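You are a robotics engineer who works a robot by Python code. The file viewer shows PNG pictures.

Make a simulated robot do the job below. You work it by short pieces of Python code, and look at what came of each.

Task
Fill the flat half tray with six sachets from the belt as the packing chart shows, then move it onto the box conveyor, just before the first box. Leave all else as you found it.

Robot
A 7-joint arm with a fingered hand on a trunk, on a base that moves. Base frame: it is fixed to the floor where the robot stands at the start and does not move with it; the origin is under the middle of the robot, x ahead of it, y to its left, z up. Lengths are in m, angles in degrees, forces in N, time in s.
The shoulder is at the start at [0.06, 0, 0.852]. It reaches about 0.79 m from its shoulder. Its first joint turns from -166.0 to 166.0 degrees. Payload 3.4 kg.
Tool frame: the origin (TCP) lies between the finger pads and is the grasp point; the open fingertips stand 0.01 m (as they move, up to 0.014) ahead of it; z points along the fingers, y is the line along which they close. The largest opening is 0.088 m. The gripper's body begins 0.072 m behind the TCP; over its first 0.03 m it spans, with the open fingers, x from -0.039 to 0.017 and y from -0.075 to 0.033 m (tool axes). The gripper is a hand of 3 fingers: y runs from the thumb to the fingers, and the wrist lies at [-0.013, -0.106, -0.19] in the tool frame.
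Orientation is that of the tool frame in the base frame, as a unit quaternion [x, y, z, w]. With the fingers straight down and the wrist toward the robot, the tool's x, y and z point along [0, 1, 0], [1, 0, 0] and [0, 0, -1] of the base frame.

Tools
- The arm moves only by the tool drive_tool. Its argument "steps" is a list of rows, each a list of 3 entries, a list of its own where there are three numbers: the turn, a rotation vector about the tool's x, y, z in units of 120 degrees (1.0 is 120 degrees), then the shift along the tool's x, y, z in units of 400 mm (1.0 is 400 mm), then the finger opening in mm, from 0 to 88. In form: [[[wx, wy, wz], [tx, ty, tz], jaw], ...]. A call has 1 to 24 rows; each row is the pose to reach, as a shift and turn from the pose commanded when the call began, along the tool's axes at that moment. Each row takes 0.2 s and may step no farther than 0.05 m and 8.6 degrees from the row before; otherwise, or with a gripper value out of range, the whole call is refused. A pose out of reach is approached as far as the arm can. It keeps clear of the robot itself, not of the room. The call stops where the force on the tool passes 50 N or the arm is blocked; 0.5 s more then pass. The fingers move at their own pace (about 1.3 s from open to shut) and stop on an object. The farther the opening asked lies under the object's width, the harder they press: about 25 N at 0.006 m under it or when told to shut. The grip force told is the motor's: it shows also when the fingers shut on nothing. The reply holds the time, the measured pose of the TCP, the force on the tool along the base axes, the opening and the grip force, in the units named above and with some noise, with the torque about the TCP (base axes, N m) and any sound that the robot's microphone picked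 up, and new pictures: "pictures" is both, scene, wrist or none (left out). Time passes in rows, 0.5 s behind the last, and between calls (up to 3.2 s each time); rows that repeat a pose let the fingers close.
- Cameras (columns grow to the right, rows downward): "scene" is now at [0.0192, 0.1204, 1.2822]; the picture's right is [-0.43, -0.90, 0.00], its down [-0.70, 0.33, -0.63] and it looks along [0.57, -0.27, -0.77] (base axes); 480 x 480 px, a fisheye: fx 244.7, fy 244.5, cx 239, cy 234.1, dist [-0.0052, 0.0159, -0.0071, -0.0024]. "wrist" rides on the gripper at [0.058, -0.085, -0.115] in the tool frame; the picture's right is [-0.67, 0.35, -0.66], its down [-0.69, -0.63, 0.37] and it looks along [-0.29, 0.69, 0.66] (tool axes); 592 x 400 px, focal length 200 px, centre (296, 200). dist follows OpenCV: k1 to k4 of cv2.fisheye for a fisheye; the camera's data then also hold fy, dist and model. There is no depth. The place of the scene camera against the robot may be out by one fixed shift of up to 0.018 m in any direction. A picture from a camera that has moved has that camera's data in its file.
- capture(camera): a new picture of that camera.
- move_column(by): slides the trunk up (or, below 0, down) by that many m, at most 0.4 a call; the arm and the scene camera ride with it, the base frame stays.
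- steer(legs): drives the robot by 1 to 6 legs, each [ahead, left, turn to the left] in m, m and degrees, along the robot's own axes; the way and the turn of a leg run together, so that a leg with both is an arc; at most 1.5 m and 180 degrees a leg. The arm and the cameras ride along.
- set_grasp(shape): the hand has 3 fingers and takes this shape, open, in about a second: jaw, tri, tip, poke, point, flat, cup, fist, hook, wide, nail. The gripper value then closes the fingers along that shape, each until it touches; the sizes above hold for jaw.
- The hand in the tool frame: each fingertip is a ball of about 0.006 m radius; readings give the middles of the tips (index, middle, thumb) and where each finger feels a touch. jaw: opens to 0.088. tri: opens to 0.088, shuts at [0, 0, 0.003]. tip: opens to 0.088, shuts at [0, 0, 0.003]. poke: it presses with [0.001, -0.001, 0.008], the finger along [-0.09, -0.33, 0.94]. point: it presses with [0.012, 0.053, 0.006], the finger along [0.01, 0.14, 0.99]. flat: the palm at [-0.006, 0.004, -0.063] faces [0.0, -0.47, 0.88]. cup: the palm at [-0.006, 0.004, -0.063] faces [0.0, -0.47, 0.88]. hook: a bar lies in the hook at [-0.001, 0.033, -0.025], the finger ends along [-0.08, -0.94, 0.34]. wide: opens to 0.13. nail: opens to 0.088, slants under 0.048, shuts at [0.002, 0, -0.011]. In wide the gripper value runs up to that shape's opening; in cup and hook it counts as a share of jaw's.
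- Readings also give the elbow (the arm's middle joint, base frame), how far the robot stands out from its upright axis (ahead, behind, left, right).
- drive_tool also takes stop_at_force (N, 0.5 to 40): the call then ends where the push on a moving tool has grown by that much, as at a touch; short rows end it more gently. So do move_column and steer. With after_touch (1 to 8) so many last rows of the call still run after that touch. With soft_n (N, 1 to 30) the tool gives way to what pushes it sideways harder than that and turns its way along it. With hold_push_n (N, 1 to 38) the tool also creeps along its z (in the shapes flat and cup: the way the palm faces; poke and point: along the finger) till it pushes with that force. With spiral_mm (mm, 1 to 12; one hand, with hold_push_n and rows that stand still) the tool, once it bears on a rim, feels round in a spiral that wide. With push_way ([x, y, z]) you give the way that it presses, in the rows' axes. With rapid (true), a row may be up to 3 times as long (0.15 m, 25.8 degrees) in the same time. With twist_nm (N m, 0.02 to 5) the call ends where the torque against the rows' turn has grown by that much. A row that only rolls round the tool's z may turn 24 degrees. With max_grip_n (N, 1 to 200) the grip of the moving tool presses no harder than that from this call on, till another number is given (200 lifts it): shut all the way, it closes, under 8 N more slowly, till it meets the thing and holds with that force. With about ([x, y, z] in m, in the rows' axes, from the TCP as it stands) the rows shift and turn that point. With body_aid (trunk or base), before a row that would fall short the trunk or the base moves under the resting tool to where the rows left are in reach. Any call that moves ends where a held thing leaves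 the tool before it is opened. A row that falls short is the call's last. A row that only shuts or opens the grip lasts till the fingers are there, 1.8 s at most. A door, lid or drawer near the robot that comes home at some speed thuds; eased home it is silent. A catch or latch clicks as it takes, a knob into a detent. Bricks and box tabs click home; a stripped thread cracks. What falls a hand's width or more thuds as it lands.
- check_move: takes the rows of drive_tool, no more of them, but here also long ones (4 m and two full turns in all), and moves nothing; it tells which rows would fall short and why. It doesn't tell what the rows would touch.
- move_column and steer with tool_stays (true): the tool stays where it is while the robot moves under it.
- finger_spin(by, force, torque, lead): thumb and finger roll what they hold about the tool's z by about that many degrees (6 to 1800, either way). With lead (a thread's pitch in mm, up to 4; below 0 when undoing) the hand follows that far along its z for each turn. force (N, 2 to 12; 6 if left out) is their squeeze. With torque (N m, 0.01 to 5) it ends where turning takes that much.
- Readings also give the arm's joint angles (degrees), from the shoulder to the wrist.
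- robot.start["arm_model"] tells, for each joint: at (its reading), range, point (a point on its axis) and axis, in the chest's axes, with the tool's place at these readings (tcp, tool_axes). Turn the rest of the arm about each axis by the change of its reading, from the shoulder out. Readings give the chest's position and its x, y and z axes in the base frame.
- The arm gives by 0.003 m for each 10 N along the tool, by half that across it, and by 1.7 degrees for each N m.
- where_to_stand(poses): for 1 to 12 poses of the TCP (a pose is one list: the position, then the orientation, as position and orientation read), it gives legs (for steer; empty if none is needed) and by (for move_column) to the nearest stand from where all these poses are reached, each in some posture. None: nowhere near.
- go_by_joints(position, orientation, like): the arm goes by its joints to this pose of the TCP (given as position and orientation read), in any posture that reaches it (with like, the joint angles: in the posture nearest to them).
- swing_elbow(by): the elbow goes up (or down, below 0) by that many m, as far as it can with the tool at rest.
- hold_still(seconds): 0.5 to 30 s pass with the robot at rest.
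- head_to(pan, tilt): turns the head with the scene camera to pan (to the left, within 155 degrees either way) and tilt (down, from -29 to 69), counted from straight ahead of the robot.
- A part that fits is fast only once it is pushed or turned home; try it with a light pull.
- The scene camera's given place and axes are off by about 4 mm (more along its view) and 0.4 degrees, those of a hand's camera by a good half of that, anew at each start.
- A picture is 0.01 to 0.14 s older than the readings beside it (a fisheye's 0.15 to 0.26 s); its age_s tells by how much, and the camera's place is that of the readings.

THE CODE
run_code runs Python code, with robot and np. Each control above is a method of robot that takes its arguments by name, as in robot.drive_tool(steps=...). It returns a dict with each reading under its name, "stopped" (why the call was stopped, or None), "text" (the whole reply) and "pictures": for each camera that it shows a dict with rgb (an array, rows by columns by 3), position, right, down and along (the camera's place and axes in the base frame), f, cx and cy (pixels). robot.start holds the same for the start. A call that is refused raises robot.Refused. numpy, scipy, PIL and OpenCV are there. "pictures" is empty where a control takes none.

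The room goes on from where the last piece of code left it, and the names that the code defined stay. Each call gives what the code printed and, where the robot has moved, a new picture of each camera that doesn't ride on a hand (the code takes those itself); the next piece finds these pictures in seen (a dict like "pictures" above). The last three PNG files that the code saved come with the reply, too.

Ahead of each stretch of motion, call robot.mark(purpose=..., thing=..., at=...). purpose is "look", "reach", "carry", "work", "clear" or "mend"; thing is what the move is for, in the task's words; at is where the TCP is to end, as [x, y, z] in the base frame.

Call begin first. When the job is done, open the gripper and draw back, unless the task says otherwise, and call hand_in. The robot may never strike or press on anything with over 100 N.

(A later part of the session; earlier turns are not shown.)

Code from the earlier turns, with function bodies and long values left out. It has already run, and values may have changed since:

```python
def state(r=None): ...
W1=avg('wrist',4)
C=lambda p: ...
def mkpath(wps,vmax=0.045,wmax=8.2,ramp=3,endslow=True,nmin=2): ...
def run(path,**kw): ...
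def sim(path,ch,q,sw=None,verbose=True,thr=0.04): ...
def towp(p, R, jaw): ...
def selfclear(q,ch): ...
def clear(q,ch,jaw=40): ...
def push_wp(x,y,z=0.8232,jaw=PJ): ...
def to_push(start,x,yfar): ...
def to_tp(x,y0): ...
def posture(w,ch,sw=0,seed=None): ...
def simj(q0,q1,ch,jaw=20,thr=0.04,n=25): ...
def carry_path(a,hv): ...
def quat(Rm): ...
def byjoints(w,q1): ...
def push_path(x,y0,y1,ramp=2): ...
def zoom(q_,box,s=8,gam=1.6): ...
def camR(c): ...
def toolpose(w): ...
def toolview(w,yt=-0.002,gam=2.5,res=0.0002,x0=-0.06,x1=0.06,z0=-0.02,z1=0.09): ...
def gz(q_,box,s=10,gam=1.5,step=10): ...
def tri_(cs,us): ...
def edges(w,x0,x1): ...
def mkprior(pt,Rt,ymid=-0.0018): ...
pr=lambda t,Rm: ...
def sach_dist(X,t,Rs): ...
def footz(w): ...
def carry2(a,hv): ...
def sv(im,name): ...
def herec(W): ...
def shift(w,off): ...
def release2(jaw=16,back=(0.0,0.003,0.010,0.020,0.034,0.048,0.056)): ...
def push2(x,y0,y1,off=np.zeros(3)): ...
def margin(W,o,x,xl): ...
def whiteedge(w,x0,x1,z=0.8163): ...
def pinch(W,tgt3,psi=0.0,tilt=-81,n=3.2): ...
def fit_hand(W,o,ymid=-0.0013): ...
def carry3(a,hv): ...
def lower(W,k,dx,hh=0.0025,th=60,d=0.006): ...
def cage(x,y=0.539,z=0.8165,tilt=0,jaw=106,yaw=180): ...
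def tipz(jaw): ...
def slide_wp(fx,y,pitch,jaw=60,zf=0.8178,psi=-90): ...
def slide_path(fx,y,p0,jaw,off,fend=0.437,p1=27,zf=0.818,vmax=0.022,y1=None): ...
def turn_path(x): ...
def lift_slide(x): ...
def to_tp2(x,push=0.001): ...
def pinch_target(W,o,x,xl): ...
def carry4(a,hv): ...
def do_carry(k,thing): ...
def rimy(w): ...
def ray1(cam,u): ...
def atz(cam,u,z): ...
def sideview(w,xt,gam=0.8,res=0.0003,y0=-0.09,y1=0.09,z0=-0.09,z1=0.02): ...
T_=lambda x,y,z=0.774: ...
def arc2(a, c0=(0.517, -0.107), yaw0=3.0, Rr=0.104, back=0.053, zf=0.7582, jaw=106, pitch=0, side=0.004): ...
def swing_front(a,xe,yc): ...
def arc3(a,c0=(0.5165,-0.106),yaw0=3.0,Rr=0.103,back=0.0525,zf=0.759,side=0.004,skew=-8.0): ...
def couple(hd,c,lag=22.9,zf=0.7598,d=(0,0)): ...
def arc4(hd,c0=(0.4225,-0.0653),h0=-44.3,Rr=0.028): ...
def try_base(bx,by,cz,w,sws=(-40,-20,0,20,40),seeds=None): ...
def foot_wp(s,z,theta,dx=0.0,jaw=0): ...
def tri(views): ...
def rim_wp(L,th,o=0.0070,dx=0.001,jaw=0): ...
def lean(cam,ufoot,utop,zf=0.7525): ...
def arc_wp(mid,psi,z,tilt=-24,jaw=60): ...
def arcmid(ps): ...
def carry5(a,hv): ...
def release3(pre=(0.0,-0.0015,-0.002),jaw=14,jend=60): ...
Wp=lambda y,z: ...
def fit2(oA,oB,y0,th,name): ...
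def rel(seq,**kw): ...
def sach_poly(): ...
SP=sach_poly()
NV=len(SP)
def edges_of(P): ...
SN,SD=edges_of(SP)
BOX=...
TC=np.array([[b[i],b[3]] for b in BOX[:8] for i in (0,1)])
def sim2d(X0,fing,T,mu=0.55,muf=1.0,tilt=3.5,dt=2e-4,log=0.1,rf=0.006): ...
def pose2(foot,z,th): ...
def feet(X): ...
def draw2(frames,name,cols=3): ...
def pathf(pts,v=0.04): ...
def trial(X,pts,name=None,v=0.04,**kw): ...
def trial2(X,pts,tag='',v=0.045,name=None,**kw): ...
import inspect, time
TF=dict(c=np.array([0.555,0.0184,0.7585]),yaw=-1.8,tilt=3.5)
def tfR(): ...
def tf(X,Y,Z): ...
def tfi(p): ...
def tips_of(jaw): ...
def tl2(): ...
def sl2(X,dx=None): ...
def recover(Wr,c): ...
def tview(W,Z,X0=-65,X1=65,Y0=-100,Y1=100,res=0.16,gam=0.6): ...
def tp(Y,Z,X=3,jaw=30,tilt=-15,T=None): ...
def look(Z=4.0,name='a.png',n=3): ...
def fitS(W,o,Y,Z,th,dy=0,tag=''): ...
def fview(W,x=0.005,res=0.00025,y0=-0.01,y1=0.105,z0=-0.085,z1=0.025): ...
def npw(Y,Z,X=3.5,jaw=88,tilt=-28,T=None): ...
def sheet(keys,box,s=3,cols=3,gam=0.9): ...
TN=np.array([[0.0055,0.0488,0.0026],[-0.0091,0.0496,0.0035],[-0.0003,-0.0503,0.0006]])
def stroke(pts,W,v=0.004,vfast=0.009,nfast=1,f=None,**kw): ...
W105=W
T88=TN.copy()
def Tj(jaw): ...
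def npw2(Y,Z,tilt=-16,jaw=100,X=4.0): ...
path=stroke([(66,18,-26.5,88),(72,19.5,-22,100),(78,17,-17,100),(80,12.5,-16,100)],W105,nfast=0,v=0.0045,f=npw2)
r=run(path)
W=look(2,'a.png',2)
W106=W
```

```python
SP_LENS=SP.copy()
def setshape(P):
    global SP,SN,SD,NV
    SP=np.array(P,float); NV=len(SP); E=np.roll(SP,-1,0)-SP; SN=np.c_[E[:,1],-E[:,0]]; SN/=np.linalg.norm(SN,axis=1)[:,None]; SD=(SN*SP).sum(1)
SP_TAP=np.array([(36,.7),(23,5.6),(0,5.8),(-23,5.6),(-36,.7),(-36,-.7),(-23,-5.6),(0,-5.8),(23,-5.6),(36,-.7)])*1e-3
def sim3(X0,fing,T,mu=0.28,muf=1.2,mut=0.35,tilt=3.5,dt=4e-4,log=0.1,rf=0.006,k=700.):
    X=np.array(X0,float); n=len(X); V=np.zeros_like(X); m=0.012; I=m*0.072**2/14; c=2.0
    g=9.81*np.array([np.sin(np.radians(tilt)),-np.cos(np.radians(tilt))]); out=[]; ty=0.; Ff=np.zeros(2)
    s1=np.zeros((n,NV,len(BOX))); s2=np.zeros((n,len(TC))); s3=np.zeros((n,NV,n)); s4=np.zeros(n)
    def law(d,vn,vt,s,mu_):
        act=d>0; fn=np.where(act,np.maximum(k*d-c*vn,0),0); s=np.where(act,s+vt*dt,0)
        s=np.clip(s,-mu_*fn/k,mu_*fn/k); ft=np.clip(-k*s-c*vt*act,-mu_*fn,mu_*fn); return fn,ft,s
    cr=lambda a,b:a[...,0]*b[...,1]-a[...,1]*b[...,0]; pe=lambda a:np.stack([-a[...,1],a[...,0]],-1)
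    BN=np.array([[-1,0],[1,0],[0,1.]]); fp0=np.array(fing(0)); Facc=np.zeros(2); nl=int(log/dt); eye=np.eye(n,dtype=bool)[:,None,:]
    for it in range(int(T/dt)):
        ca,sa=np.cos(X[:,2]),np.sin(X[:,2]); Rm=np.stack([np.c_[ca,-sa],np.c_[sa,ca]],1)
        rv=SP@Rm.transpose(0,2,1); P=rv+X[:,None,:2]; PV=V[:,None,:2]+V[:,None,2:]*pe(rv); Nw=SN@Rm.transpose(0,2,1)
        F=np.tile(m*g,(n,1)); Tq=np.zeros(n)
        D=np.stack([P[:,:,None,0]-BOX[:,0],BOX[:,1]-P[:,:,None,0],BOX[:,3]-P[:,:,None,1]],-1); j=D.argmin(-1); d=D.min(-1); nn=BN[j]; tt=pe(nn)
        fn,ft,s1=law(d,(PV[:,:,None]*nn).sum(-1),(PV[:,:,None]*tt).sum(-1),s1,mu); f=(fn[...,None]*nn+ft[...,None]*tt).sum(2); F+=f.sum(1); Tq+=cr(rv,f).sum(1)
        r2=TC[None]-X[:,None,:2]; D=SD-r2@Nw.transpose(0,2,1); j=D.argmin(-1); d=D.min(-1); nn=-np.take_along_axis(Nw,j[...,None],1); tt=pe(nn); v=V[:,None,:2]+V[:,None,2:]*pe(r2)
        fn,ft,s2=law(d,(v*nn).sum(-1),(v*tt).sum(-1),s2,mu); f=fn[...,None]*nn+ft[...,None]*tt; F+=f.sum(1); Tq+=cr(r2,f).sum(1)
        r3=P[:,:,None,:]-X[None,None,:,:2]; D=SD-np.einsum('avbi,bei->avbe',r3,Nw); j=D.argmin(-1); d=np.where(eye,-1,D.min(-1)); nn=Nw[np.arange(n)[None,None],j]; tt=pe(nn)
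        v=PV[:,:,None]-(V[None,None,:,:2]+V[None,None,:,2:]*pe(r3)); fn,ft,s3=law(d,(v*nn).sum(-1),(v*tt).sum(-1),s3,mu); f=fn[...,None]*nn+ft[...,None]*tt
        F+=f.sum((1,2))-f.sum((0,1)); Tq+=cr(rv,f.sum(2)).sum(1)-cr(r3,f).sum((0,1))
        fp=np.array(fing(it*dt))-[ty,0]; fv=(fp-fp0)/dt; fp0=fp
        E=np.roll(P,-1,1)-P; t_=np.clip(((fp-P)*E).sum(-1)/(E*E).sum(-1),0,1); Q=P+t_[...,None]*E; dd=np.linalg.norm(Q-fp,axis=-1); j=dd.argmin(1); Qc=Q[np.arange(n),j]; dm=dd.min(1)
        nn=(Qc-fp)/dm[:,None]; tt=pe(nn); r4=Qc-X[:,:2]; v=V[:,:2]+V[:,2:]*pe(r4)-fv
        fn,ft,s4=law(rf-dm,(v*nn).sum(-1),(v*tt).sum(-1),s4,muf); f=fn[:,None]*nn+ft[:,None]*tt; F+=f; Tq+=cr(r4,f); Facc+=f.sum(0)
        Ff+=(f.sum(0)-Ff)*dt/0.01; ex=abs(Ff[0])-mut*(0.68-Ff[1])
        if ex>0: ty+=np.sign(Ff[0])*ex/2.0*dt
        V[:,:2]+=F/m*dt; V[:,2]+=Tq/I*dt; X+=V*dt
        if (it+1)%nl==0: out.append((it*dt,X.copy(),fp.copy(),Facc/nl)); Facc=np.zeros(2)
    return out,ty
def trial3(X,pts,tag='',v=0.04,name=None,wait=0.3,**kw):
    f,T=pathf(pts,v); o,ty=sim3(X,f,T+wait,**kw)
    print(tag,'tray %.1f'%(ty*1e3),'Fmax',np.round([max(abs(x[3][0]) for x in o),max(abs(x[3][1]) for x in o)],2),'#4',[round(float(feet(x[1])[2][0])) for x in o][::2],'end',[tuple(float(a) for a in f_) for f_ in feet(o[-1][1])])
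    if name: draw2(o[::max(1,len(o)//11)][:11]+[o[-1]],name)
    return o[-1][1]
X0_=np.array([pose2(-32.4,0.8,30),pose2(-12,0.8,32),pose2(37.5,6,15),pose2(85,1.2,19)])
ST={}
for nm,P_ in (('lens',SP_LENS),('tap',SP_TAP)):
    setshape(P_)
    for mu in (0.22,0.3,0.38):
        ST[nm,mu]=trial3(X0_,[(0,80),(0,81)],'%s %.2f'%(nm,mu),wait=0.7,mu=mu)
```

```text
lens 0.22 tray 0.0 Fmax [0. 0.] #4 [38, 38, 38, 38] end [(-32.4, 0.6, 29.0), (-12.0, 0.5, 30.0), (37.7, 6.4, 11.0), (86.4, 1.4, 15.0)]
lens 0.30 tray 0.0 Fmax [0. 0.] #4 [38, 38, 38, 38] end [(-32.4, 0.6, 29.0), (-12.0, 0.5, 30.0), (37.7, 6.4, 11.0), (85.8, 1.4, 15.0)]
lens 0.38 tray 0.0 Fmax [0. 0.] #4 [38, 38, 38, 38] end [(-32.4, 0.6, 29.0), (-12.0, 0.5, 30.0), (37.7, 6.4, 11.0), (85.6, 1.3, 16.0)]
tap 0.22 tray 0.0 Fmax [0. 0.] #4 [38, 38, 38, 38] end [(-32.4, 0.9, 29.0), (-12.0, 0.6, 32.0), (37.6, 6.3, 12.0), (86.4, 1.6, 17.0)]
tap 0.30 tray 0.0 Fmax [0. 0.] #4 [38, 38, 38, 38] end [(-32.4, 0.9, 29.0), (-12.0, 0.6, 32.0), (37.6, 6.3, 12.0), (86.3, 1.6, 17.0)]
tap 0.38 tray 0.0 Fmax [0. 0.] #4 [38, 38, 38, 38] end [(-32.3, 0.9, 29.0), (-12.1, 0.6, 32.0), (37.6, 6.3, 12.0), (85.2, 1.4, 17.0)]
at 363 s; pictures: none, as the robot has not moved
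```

```python
def touchZ(X,Y,r=6):
    best=0
    for x in X:
        Rm=np.array([[np.cos(x[2]),-np.sin(x[2])],[np.sin(x[2]),np.cos(x[2])]]); P=(SP@Rm.T+x[:2])*1e3
        Q=np.vstack([np.linspace(a,b,30) for a,b in zip(P,np.roll(P,-1,0))]); m_=abs(Q[:,0]-Y)<r
        if m_.any(): best=max(best,(Q[m_,1]+np.sqrt(r*r-(Q[m_,0]-Y)**2)).max())
    return best
t0=time.time()
for nm,P_ in (('tap',SP_TAP),('lens',SP_LENS)):
    setshape(P_); X=ST[nm,0.3]; z0=touchZ(X,6); print(nm,'touch',round(z0,1))
    for mut in (0.3,0.55):
        for rise in (7,9,11):
            trial3(X,[(7,z0+2),(6,z0-1),(2,z0-1),(-32,z0-1+rise)],'%s mut %.2f rise %d'%(nm,mut,rise),mu=0.28,mut=mut,name='a.png' if (nm,mut,rise)==('tap',0.3,7) else None)
print(time.time()-t0)
```

```text
tap touch 25.0
tap mut 0.30 rise 7 tray -16.7 Fmax [0.42 0.53] #4 [37, 33, 28, 23, 16, 12, 12] end [(-32.5, 0.6, 29.0), (-11.9, 1.1, 30.0), (11.9, 4.7, 26.0), (86.4, 2.8, 12.0)]
tap mut 0.30 rise 9 tray -13.2 Fmax [0.42 0.53] #4 [37, 33, 26, 18, 12, 12, 12] end [(-32.4, 0.7, 29.0), (-11.9, 1.1, 31.0), (11.9, 4.8, 27.0), (86.4, 3.0, 12.0)]
tap mut 0.30 rise 11 tray -9.2 Fmax [0.42 0.52] #4 [37, 32, 25, 15, 12, 12, 12] end [(-32.4, 0.6, 29.0), (-11.9, 0.9, 31.0), (11.9, 4.9, 26.0), (86.4, 3.1, 12.0)]
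tap mut 0.55 rise 7 tray -16.6 Fmax [0.89 0.88] #4 [37, 28, 26, 18, 12, 12, 12] end [(-32.4, 0.8, 29.0), (-14.8, 3.6, 29.0), (11.8, 4.7, 27.0), (86.4, 3.2, 12.0)]
tap mut 0.55 rise 9 tray -12.4 Fmax [0.83 0.78] #4 [37, 28, 24, 14, 12, 12, 12] end [(-32.5, 0.6, 30.0), (-11.9, 1.1, 30.0), (11.7, 4.8, 26.0), (86.4, 3.2, 12.0)]
tap mut 0.55 rise 11 tray -4.4 Fmax [0.75 0.65] #4 [37, 28, 22, 12, 3, -1, -1] end [(-32.7, 0.4, 30.0), (-12.2, 0.9, 30.0), (-0.9, 7.2, 30.0), (86.4, 3.1, 12.0)]
lens touch 24.5
lens mut 0.30 rise 7 tray -14.7 Fmax [0.43 0.54] #4 [37, 33, 28, 28, 25, 22, 22] end [(-32.5, 0.5, 29.0), (-12.8, 0.5, 31.0), (22.0, 4.8, 19.0), (86.3, 1.8, 14.0)]
lens mut 0.30 rise 9 tray -4.5 Fmax [0.43 0.54] #4 [37, 32, 28, 28, 28, 29, 29] end [(-32.4, 0.6, 29.0), (-12.0, 0.5, 30.0), (29.1, 4.3, 17.0), (86.3, 1.8, 14.0)]
lens mut 0.30 rise 11 tray -3.6 Fmax [0.43 0.53] #4 [37, 32, 29, 29, 29, 29, 29] end [(-32.4, 0.6, 29.0), (-12.2, 0.5, 30.0), (29.1, 4.3, 17.0), (86.3, 1.8, 14.0)]
lens mut 0.55 rise 7 tray -9.7 Fmax [0.8  0.71] #4 [37, 28, 22, 18, 10, 3, 3] end [(-32.8, 0.4, 29.0), (-14.3, 0.6, 31.0), (3.0, 2.0, 32.0), (86.4, 2.1, 13.0)]
lens mut 0.55 rise 9 tray -6.9 Fmax [0.67 0.65] #4 [37, 28, 20, 14, 3, 1, 1] end [(-32.8, 0.4, 29.0), (-14.2, 0.6, 31.0), (0.6, 3.9, 32.0), (86.4, 2.1, 13.0)]
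lens mut 0.55 rise 11 tray -3.2 Fmax [0.7  0.64] #4 [37, 28, 20, 10, 1, -2, -2] end [(-32.7, 0.3, 29.0), (-13.9, 0.7, 31.0), (-1.8, 6.7, 30.0), (86.4, 2.1, 13.0)]
50.635903120040894
at 363 s; pictures: a.png
```

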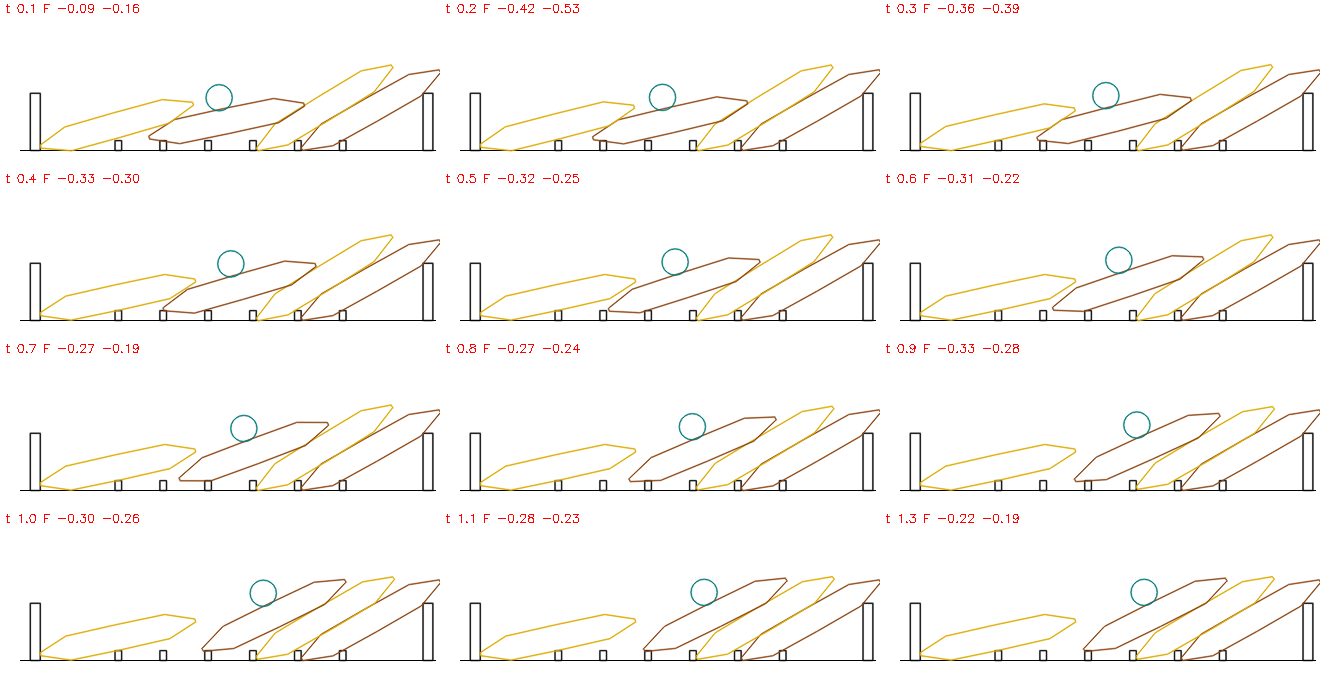

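```python
TW={88:T88,100:np.array([[0.0044,0.0551,-0.0021],[-0.0092,0.0559,-0.0001],[0.0001,-0.0557,-0.0025]]),130:np.array([[0.004,0.0705,-0.0125],[-0.0092,0.0715,-0.0100],[0,-0.071,-0.012]])}
def Tj(jaw):
    ks=sorted(TW); return np.array([[np.interp(jaw,ks,[TW[k][i,j] for k in ks]) for j in range(3)] for i in range(3)])
h,off=herec(W106); p,R,ch,q=state(); h=np.array(towp(p,R,100))
wps=[h,shift(npw2(78,27,-16,100),off),shift(npw2(62,42,-15,112),off),shift(npw2(28,43,-13,130),off),shift(npw2(9,35,-12,130),off)]
path=mkpath(wps,vmax=0.014,ramp=2); print(len(path),path[:,5].round(),path[-1].round(3)); sim(path,ch,q)
robot.mark(purpose='mend',thing='cocoa sachet that lies out of its slot',at=[float(x) for x in path[-1][:3]])
r=run(path); print(r['fingertips']); W=look(4,'a.png',3); W107=W; sv(gz(W,(230,70,410,280),6,1.2),'b.png'); sv(np.hstack([fview(W,0.004,y0=0.0,y1=0.115),fview(W106,0.004,y0=0.0,y1=0.115)]),'c.png')
```

```text
7 [100. 102. 114. 126. 130. 130. 130.] [   0.569    0.093    0.795 -134.279  -16.274  130.      39.834]
 rows 7 bad 0 qend [ 25.  30.  44. 101. -40.  82. 124.] qmin [ 22.  28.  44.  99. -40.  73. 124.] qmax [ 25.  30.  46. 106. -37.  83. 134.] maxstep [1. 1. 1. 3. 1. 4. 3.] elbow [0.34 0.04 1.14]
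  near: {'table': (0.011, 'tip'), 'rail': (0.015, 'tip'), 'tray': (-0.006, 'tip')}
t 365.0 pos [0.5681, 0.0941, 0.7952] q [0.989, -0.039, -0.096, -0.105] F [-0.2, 0.3, 0.1] w 0.1292 gf 0.1 stopped None
   joints [24.8, 30.3, 44.1, 100.7, -40.0, 82.1, 124.2] elbow [0.3449, 0.0363, 1.1358] chest [0.1362, 0.0809, 0.9218] base [0.1362, 0.0791, -0.3]
   >> joints allow a turn about the tool's z of: [90.0, -290.0]
[[0.0057, 0.0713, -0.0132], [-0.0082, 0.0709, -0.0115], [0.0005, -0.0698, -0.0135]]
tips in tray [[13.5, 8.5, 33.9], [-0.4, 9.7, 35.1], [18.8, 144.4, 71.9]]
at 365 s; pictures: scene, a.png, b.png, c.png
```

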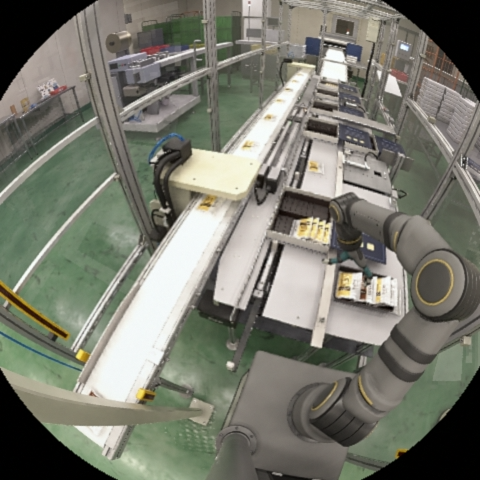

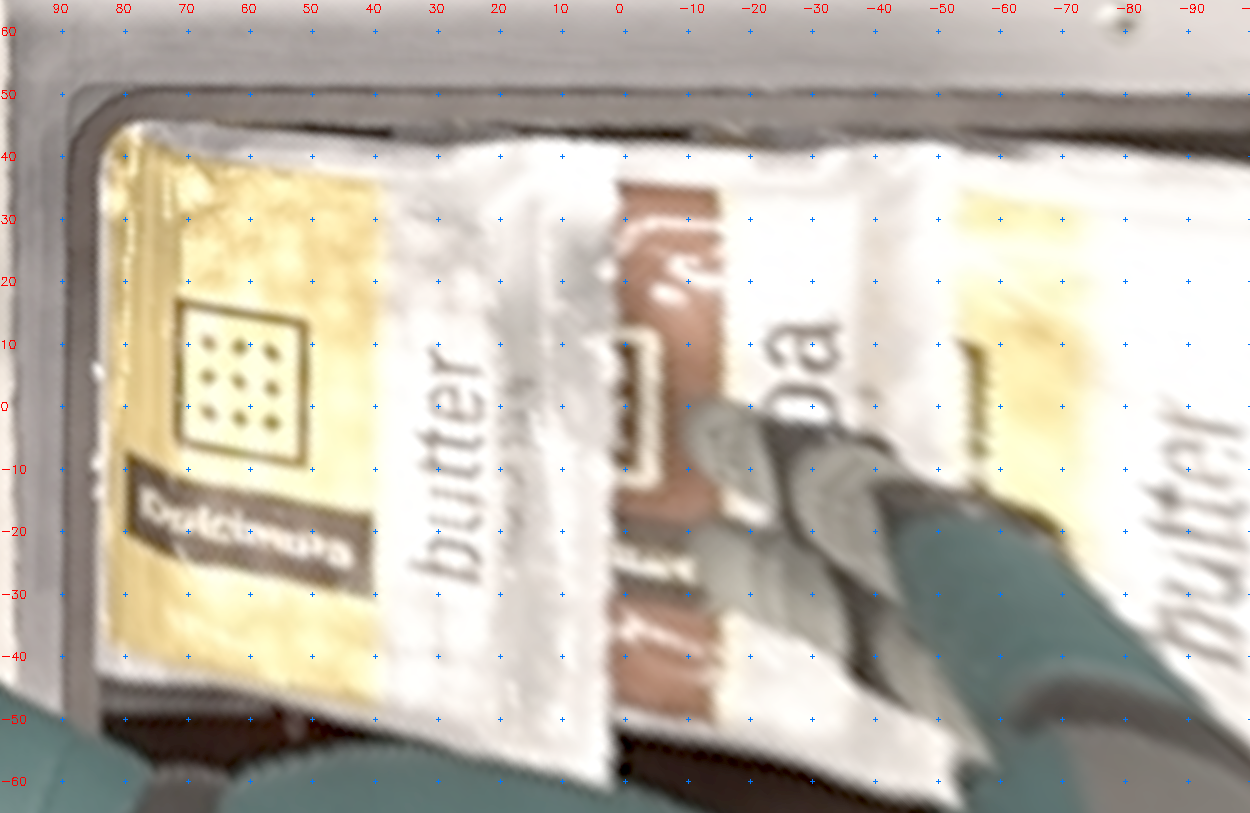

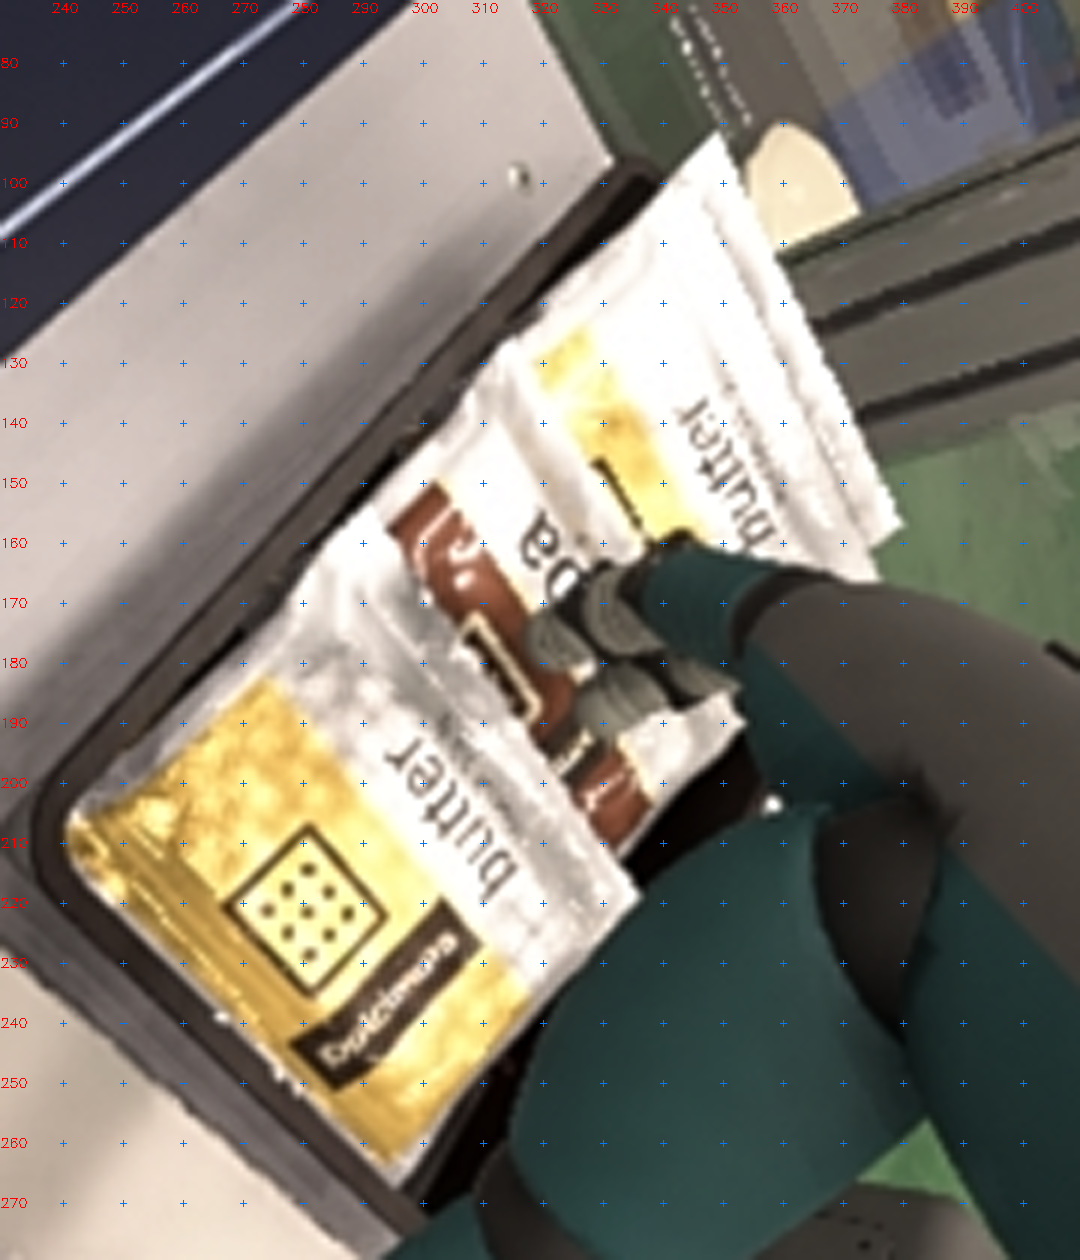

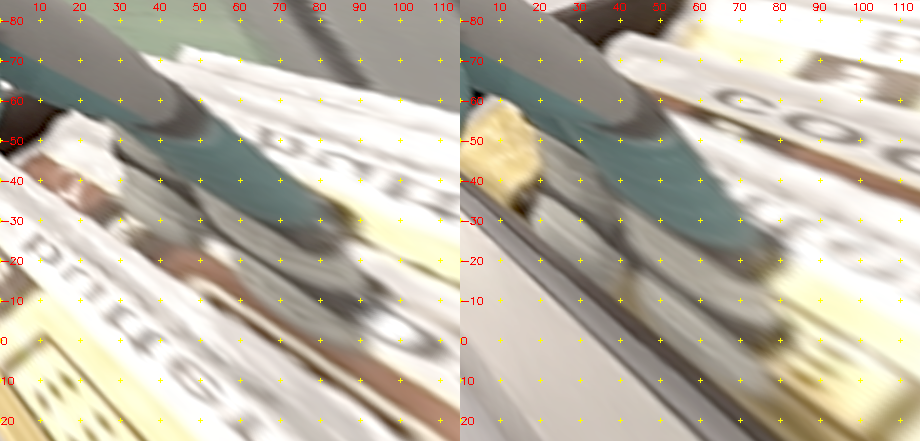

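```python
TW[130]=np.array(r['fingertips'])
sv(tview(W107,26,Y0=-100,Y1=110),'a.png'); print(tfi(C(W107)['position']).round(1))
fitS(W107,dict(l1=(281,207),l2=(294.3,222),l3=(281.3,236),l4=(266.3,220.7),b1=(303.5,219),b2=(310.5,227.5),b3=(285,251.5),c4=(336,219),y4=(273.5,181.5)),51,12,17,0,'5')
sv(gz(W107,(270,110,370,230),10,1.8),'b.png')
```

```text
[ 98.5 133.4 163. ]
res [-13.9  13.9 -13.1 -15.2  12.9 -14.2  14.5  15.   -0.5  -0.1  -0.7  -0.8   0.   -0.5   0.1   1.5   1.8   0.4]
5 centre [ 1.8 51.5 10.8] rot [-17.5  -2.2  -0.2] corners {'c1': [-44.5, 85.9, -1.7], 'c2': [48.6, 86.5, 1.6], 'c3': [48.2, 18.1, 23.1], 'c4': [-45.6, 17.5, 19.8]}
at 365 s; pictures: a.png, b.png
```

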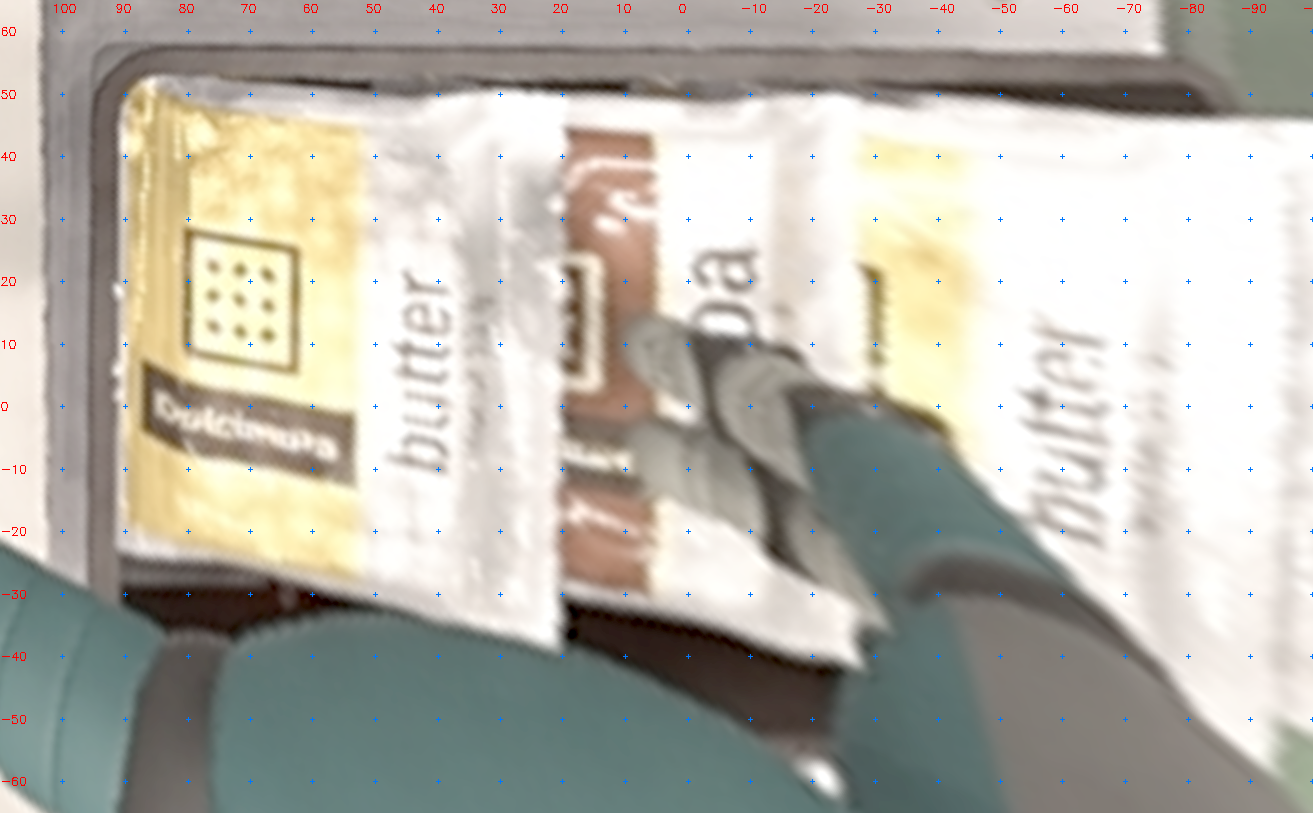

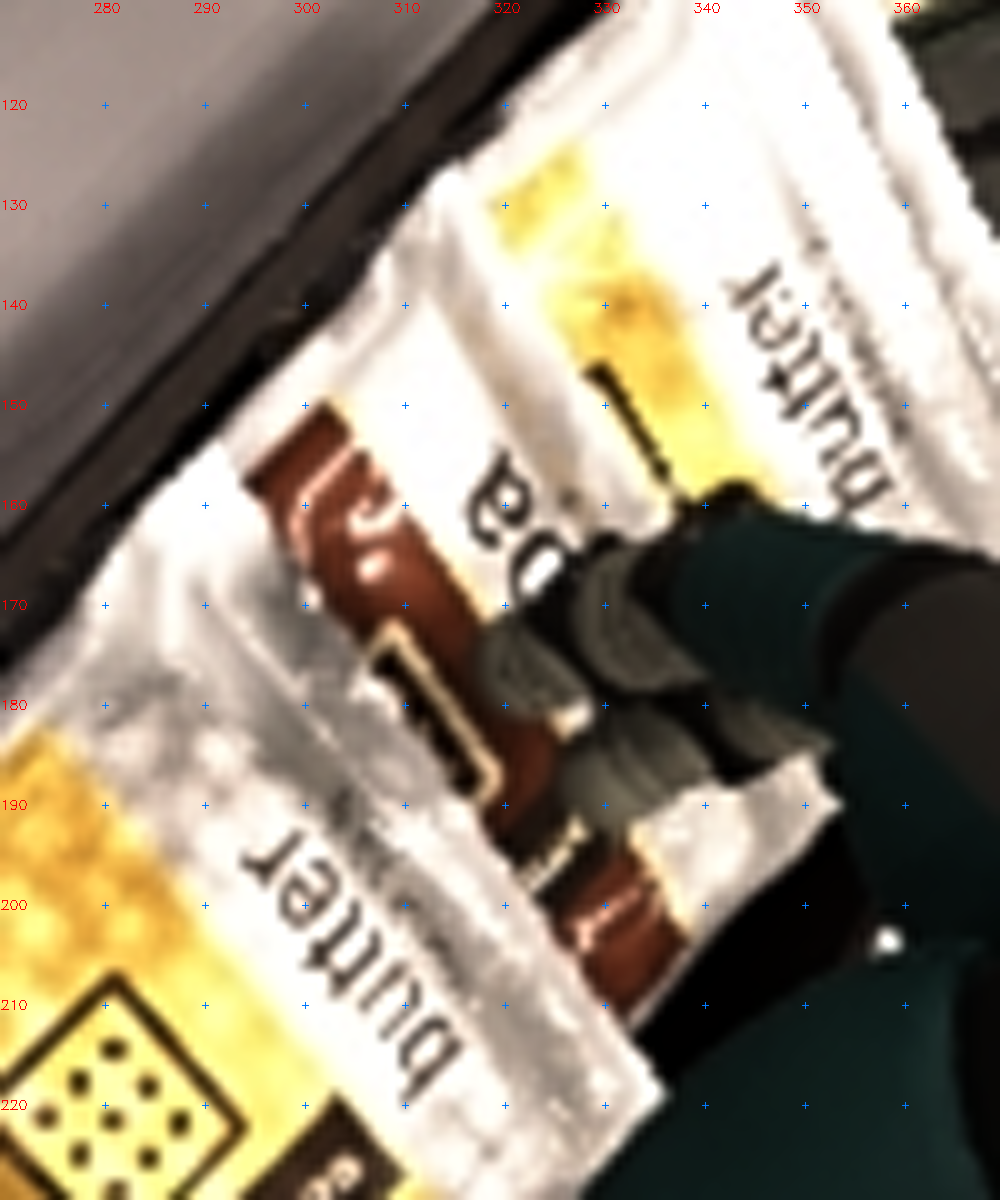

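```python
t5,R5=fitS(W107,dict(l2=(281,207),l3=(294.3,222),l4=(281.3,236),l1=(266.3,220.7),b1=(303.5,219),b2=(310.5,227.5),b3=(285,251.5),c4=(336,219),y4=(273.5,181.5),c3=(291.5,152.5)),51,12,17,0,'5')
t4,R4=fitS(W107,dict(c3=(314.5,125.5),c4=(353.5,190),y4=(302.5,149.5),y2=(338,203.5),l2=(309,171.5),l3=(319.5,187.5)),3,13,12,0,'4')
for Y in (10,5,0,-5):
    n=R4[:,2]; p0=t4+n*(0.0057+0.006); a=tf(3,Y,0); up=tfR()[:,2]; print(Y,'ball touches at Z',round(((p0-a)@n)/(up@n)*1e3,1))
print(npw2(7,27,-12,130,3).round(3))
```

```text
res [ 0.1 -0.1  0.1 -0.  -0.7  0.3  0.4  0.9 -0.2 -0.2 -0.4 -0.9 -0.1 -0.1  0.6  0.5  1.6 -0.2 -0.8 -0. ]
5 centre [ 4.4 53.6 14.8] rot [-17.9  -3.7   1. ] corners {'c1': [-42.2, 86.9, 0.8], 'c2': [50.8, 89.5, 6.5], 'c3': [51.1, 21.2, 28.6], 'c4': [-42.5, 18.6, 22.8]}
res [-0.   0.  -0.3  0.3  0.6 -0.4  0.9 -0.5 -0.7  0.8 -0.3 -0.1]
4 centre [ 1.9  3.9 13.9] rot [-14.2  -1.2   0.4] corners {'c1': [-45.0, 38.3, 4.2], 'c2': [48.1, 40.0, 5.8], 'c3': [48.9, -29.5, 23.4], 'c4': [-44.9, -31.1, 21.8]}
10 ball touches at Z 24.5
5 ball touches at Z 25.7
0 ball touches at Z 27.0
-5 ball touches at Z 28.3
[   0.559    0.093    0.789 -118.227  -13.757  130.      29.296]
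at 365 s; pictures: none, as the robot has not moved
```

```python
P3_=lambda Y,Z,tilt=-12: npw2(Y,Z,tilt,130,2.5)
path=stroke([(9,28),(8,25.0),(3,24.9),(-10,28.2)],W107,nfast=0,v=0.004,f=P3_); print(len(path))
robot.mark(purpose='mend',thing='cocoa sachet back into its slot',at=[float(x) for x in path[-1][:3]])
r=run(path); W=look(26,'a.png',2); W108=W; sv(gz(W,(220,70,410,290),6,1.3),'b.png')
```

```text
11
t 367.7 pos [0.5579, 0.0742, 0.7915] q [0.993, 0.007, -0.058, -0.105] F [-0.7, 0.6, 0.2] w 0.1293 gf 0.1 stopped None
   joints [30.1, 22.4, 44.8, 110.8, -40.8, 71.4, 120.9] elbow [0.3134, 0.0381, 1.1531] chest [0.1361, 0.0809, 0.9218] base [0.1362, 0.0791, -0.3]
   >> joints allow a turn about the tool's z of: [110.0, -50.0]
tips in tray [[8.2, -10.4, 28.4], [-5.8, -10.3, 28.4], [-0.2, 125.1, 67.5]]
at 368 s; pictures: scene, a.png, b.png
```

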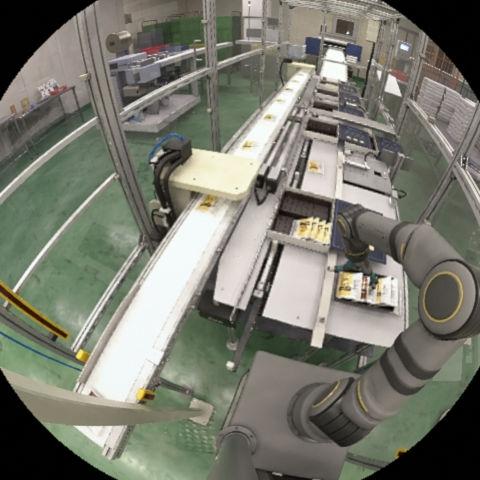

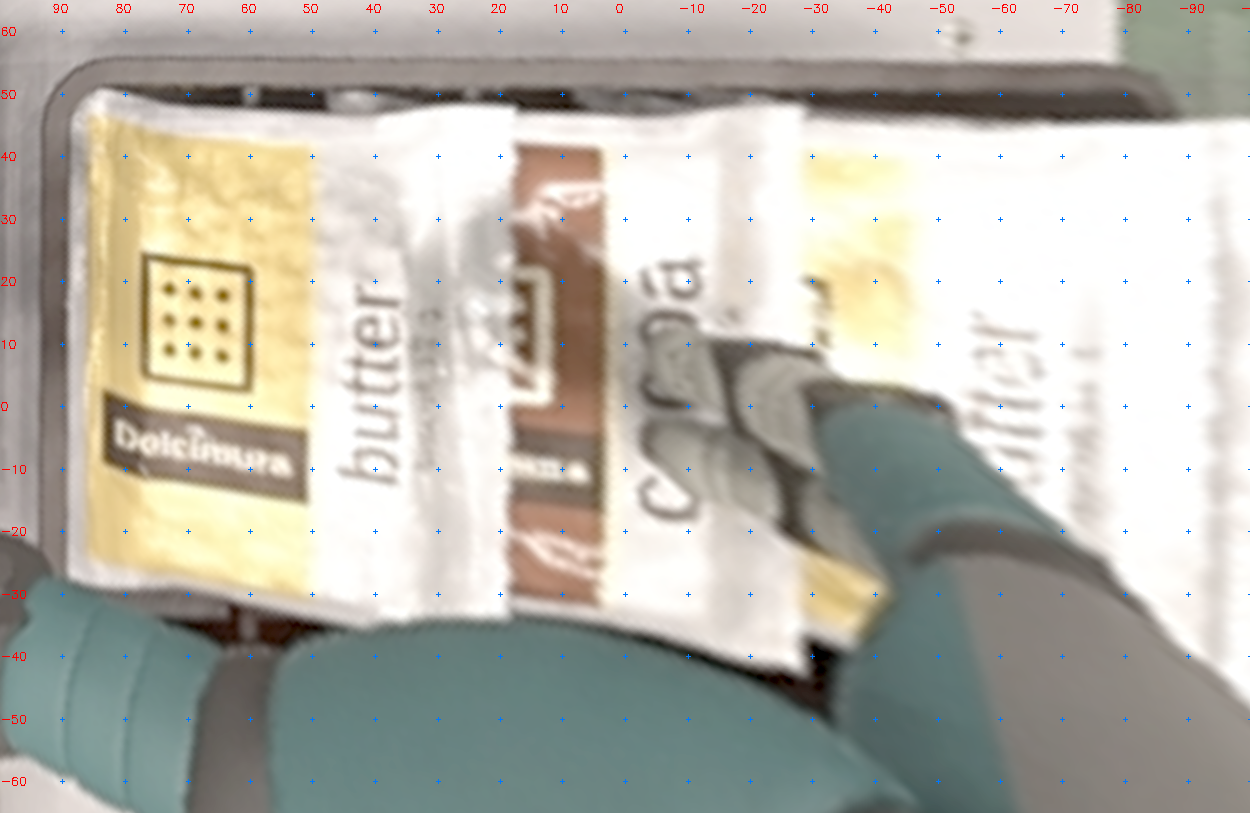

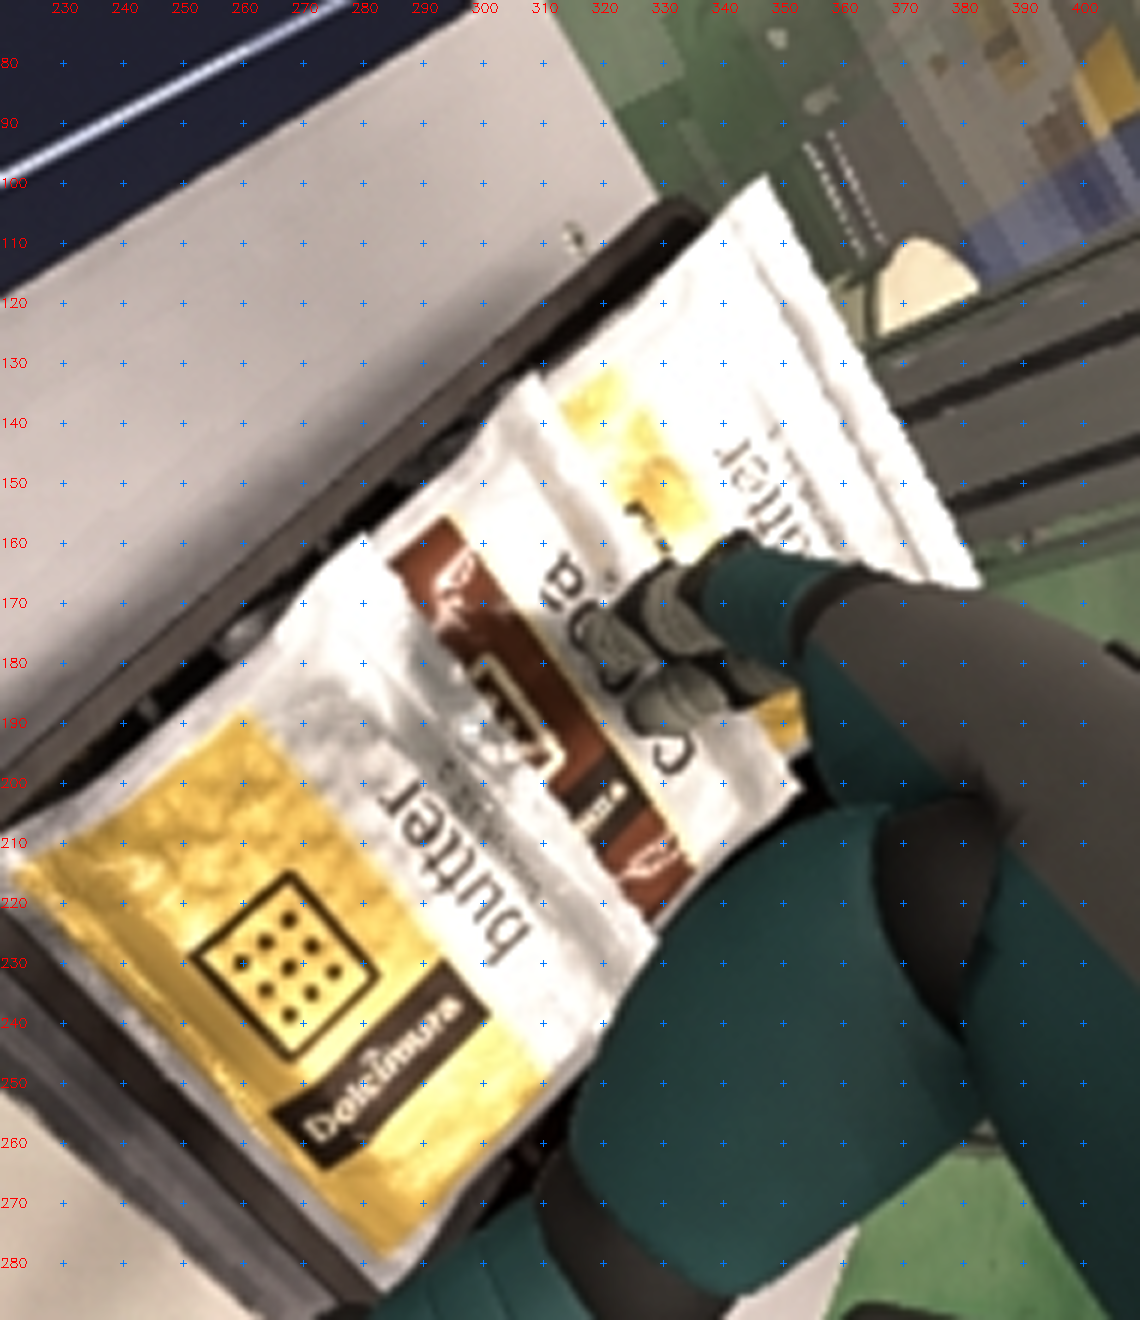

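```python
t4,R4=fitS(W108,dict(c3=(308.5,131),c4=(353.3,201),y4=(293.9,155),y2=(335.7,215),l2=(300,178.5),l3=(313,195),b1=(322,196),b2=(328.5,204.5)),3,13,12,0,'4')
t5,R5=fitS(W108,dict(l2=(267.7,214.5),l3=(282.7,232),l4=(267.7,246.7),l1=(251.3,229),b1=(293.7,229.5),b2=(301.3,238.5),b3=(274,264.5),b4=(264.5,255),y4=(260.3,187),c3=(281.5,157.5),c1=(283,286)),51,12,17,0,'5')
for Y in (10,5,0,-5,-10):
    n=R4[:,2]; p0=t4+n*(0.0057+0.006); a=tf(3,Y,0); up=tfR()[:,2]; print(Y,'ball touches at Z',round(((p0-a)@n)/(up@n)*1e3,1))
sv(gz(W108,(295,150,365,210),16,0.9),'a.png')
```

```text
res [-0.3 -0.1  0.1  0.7  0.7 -0.3  0.6 -0.2  0.2  1.  -0.2  1.5 -0.8 -1.5 -0.5 -1. ]
4 centre [ 1.4  4.  15. ] rot [-14.4  -1.3   0.3] corners {'c1': [-45.4, 38.5, 5.0], 'c2': [47.7, 40.0, 6.9], 'c3': [48.3, -29.5, 24.8], 'c4': [-45.5, -31.0, 22.9]}
res [-0.1 -0.3  0.5  0.  -0.7 -0.2 -0.5 -0.2  0.2 -0.1  1.1  0.3 -0.7 -0.2  1.5  2.2  0.9 -0.3 -1.2  0.4 -0.4 -0.6]
5 centre [ 1.3 50.5 13.2] rot [-21.5  -0.1  -0.7] corners {'c1': [-45.1, 84.4, 0.0], 'c2': [48.0, 84.2, -0.3], 'c3': [47.8, 17.5, 26.1], 'c4': [-46.0, 17.7, 26.3]}
10 ball touches at Z 25.6
5 ball touches at Z 26.9
0 ball touches at Z 28.2
-5 ball touches at Z 29.5
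-10 ball touches at Z 30.8
at 368 s; pictures: a.png
```

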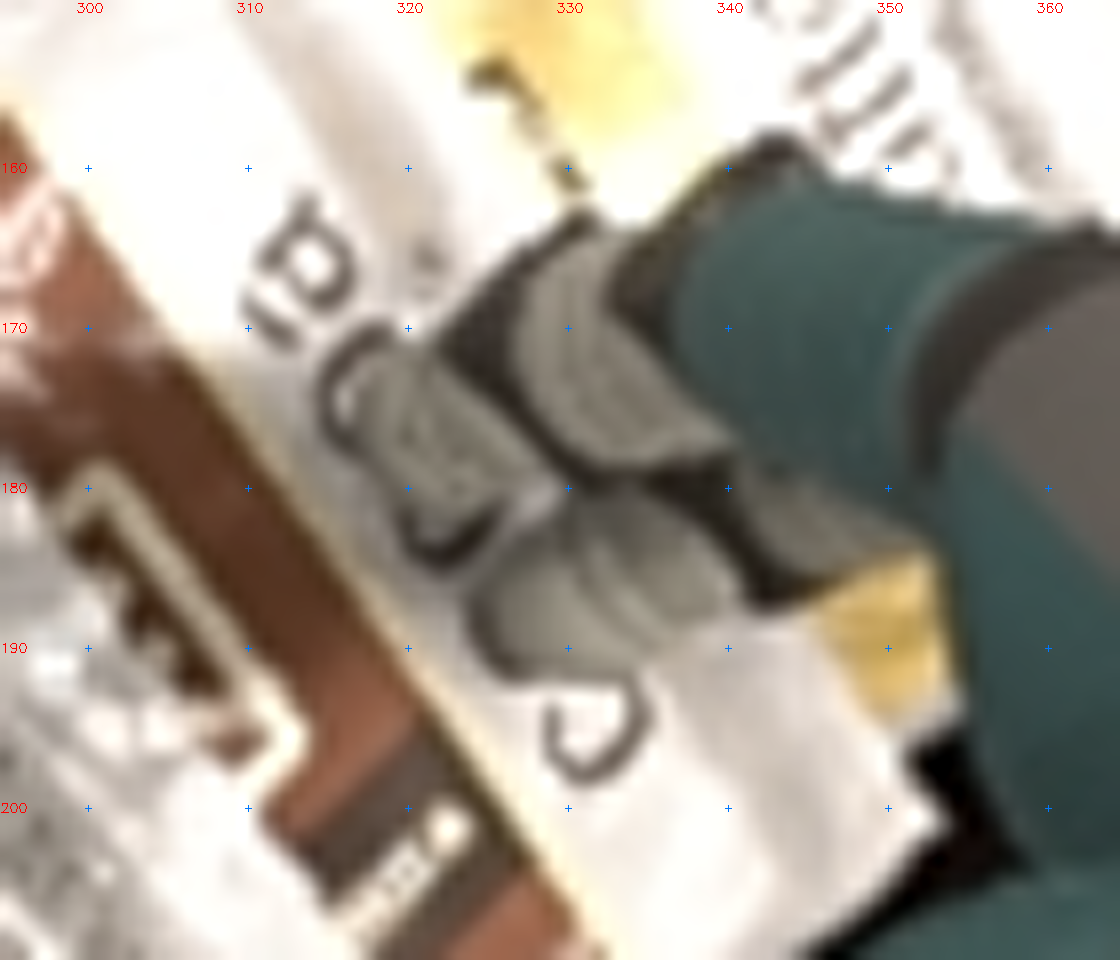

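```python
path=stroke([(-8,31),(2,29),(7.5,26.5),(7.5,23.0),(3,23.0),(-7,25.6)],W108,nfast=3,vfast=0.006,v=0.0035,f=P3_); print(len(path))
robot.mark(purpose='mend',thing='cocoa sachet back into its slot',at=[float(x) for x in path[-1][:3]])
r=run(path); W=look(26,'a.png',2); W109=W; sv(gz(W,(220,70,410,290),6,1.3),'b.png')
```

```text
12
t 370.8 pos [0.5579, 0.0785, 0.7859] q [0.993, 0.011, -0.059, -0.104] F [0.0, 0.4, -0.2] w 0.1293 gf 0.0 stopped None
   joints [28.9, 22.9, 44.1, 110.8, -41.2, 71.1, 121.3] elbow [0.3155, 0.0435, 1.1511] chest [0.1361, 0.0809, 0.9218] base [0.1362, 0.0791, -0.3]
   >> joints allow a turn about the tool's z of: [110.0, -60.0]
tips in tray [[10.8, -7.1, 24.5], [-3.2, -7.1, 24.5], [1.2, 128.4, 63.1]]
at 371 s; pictures: scene, a.png, b.png
```

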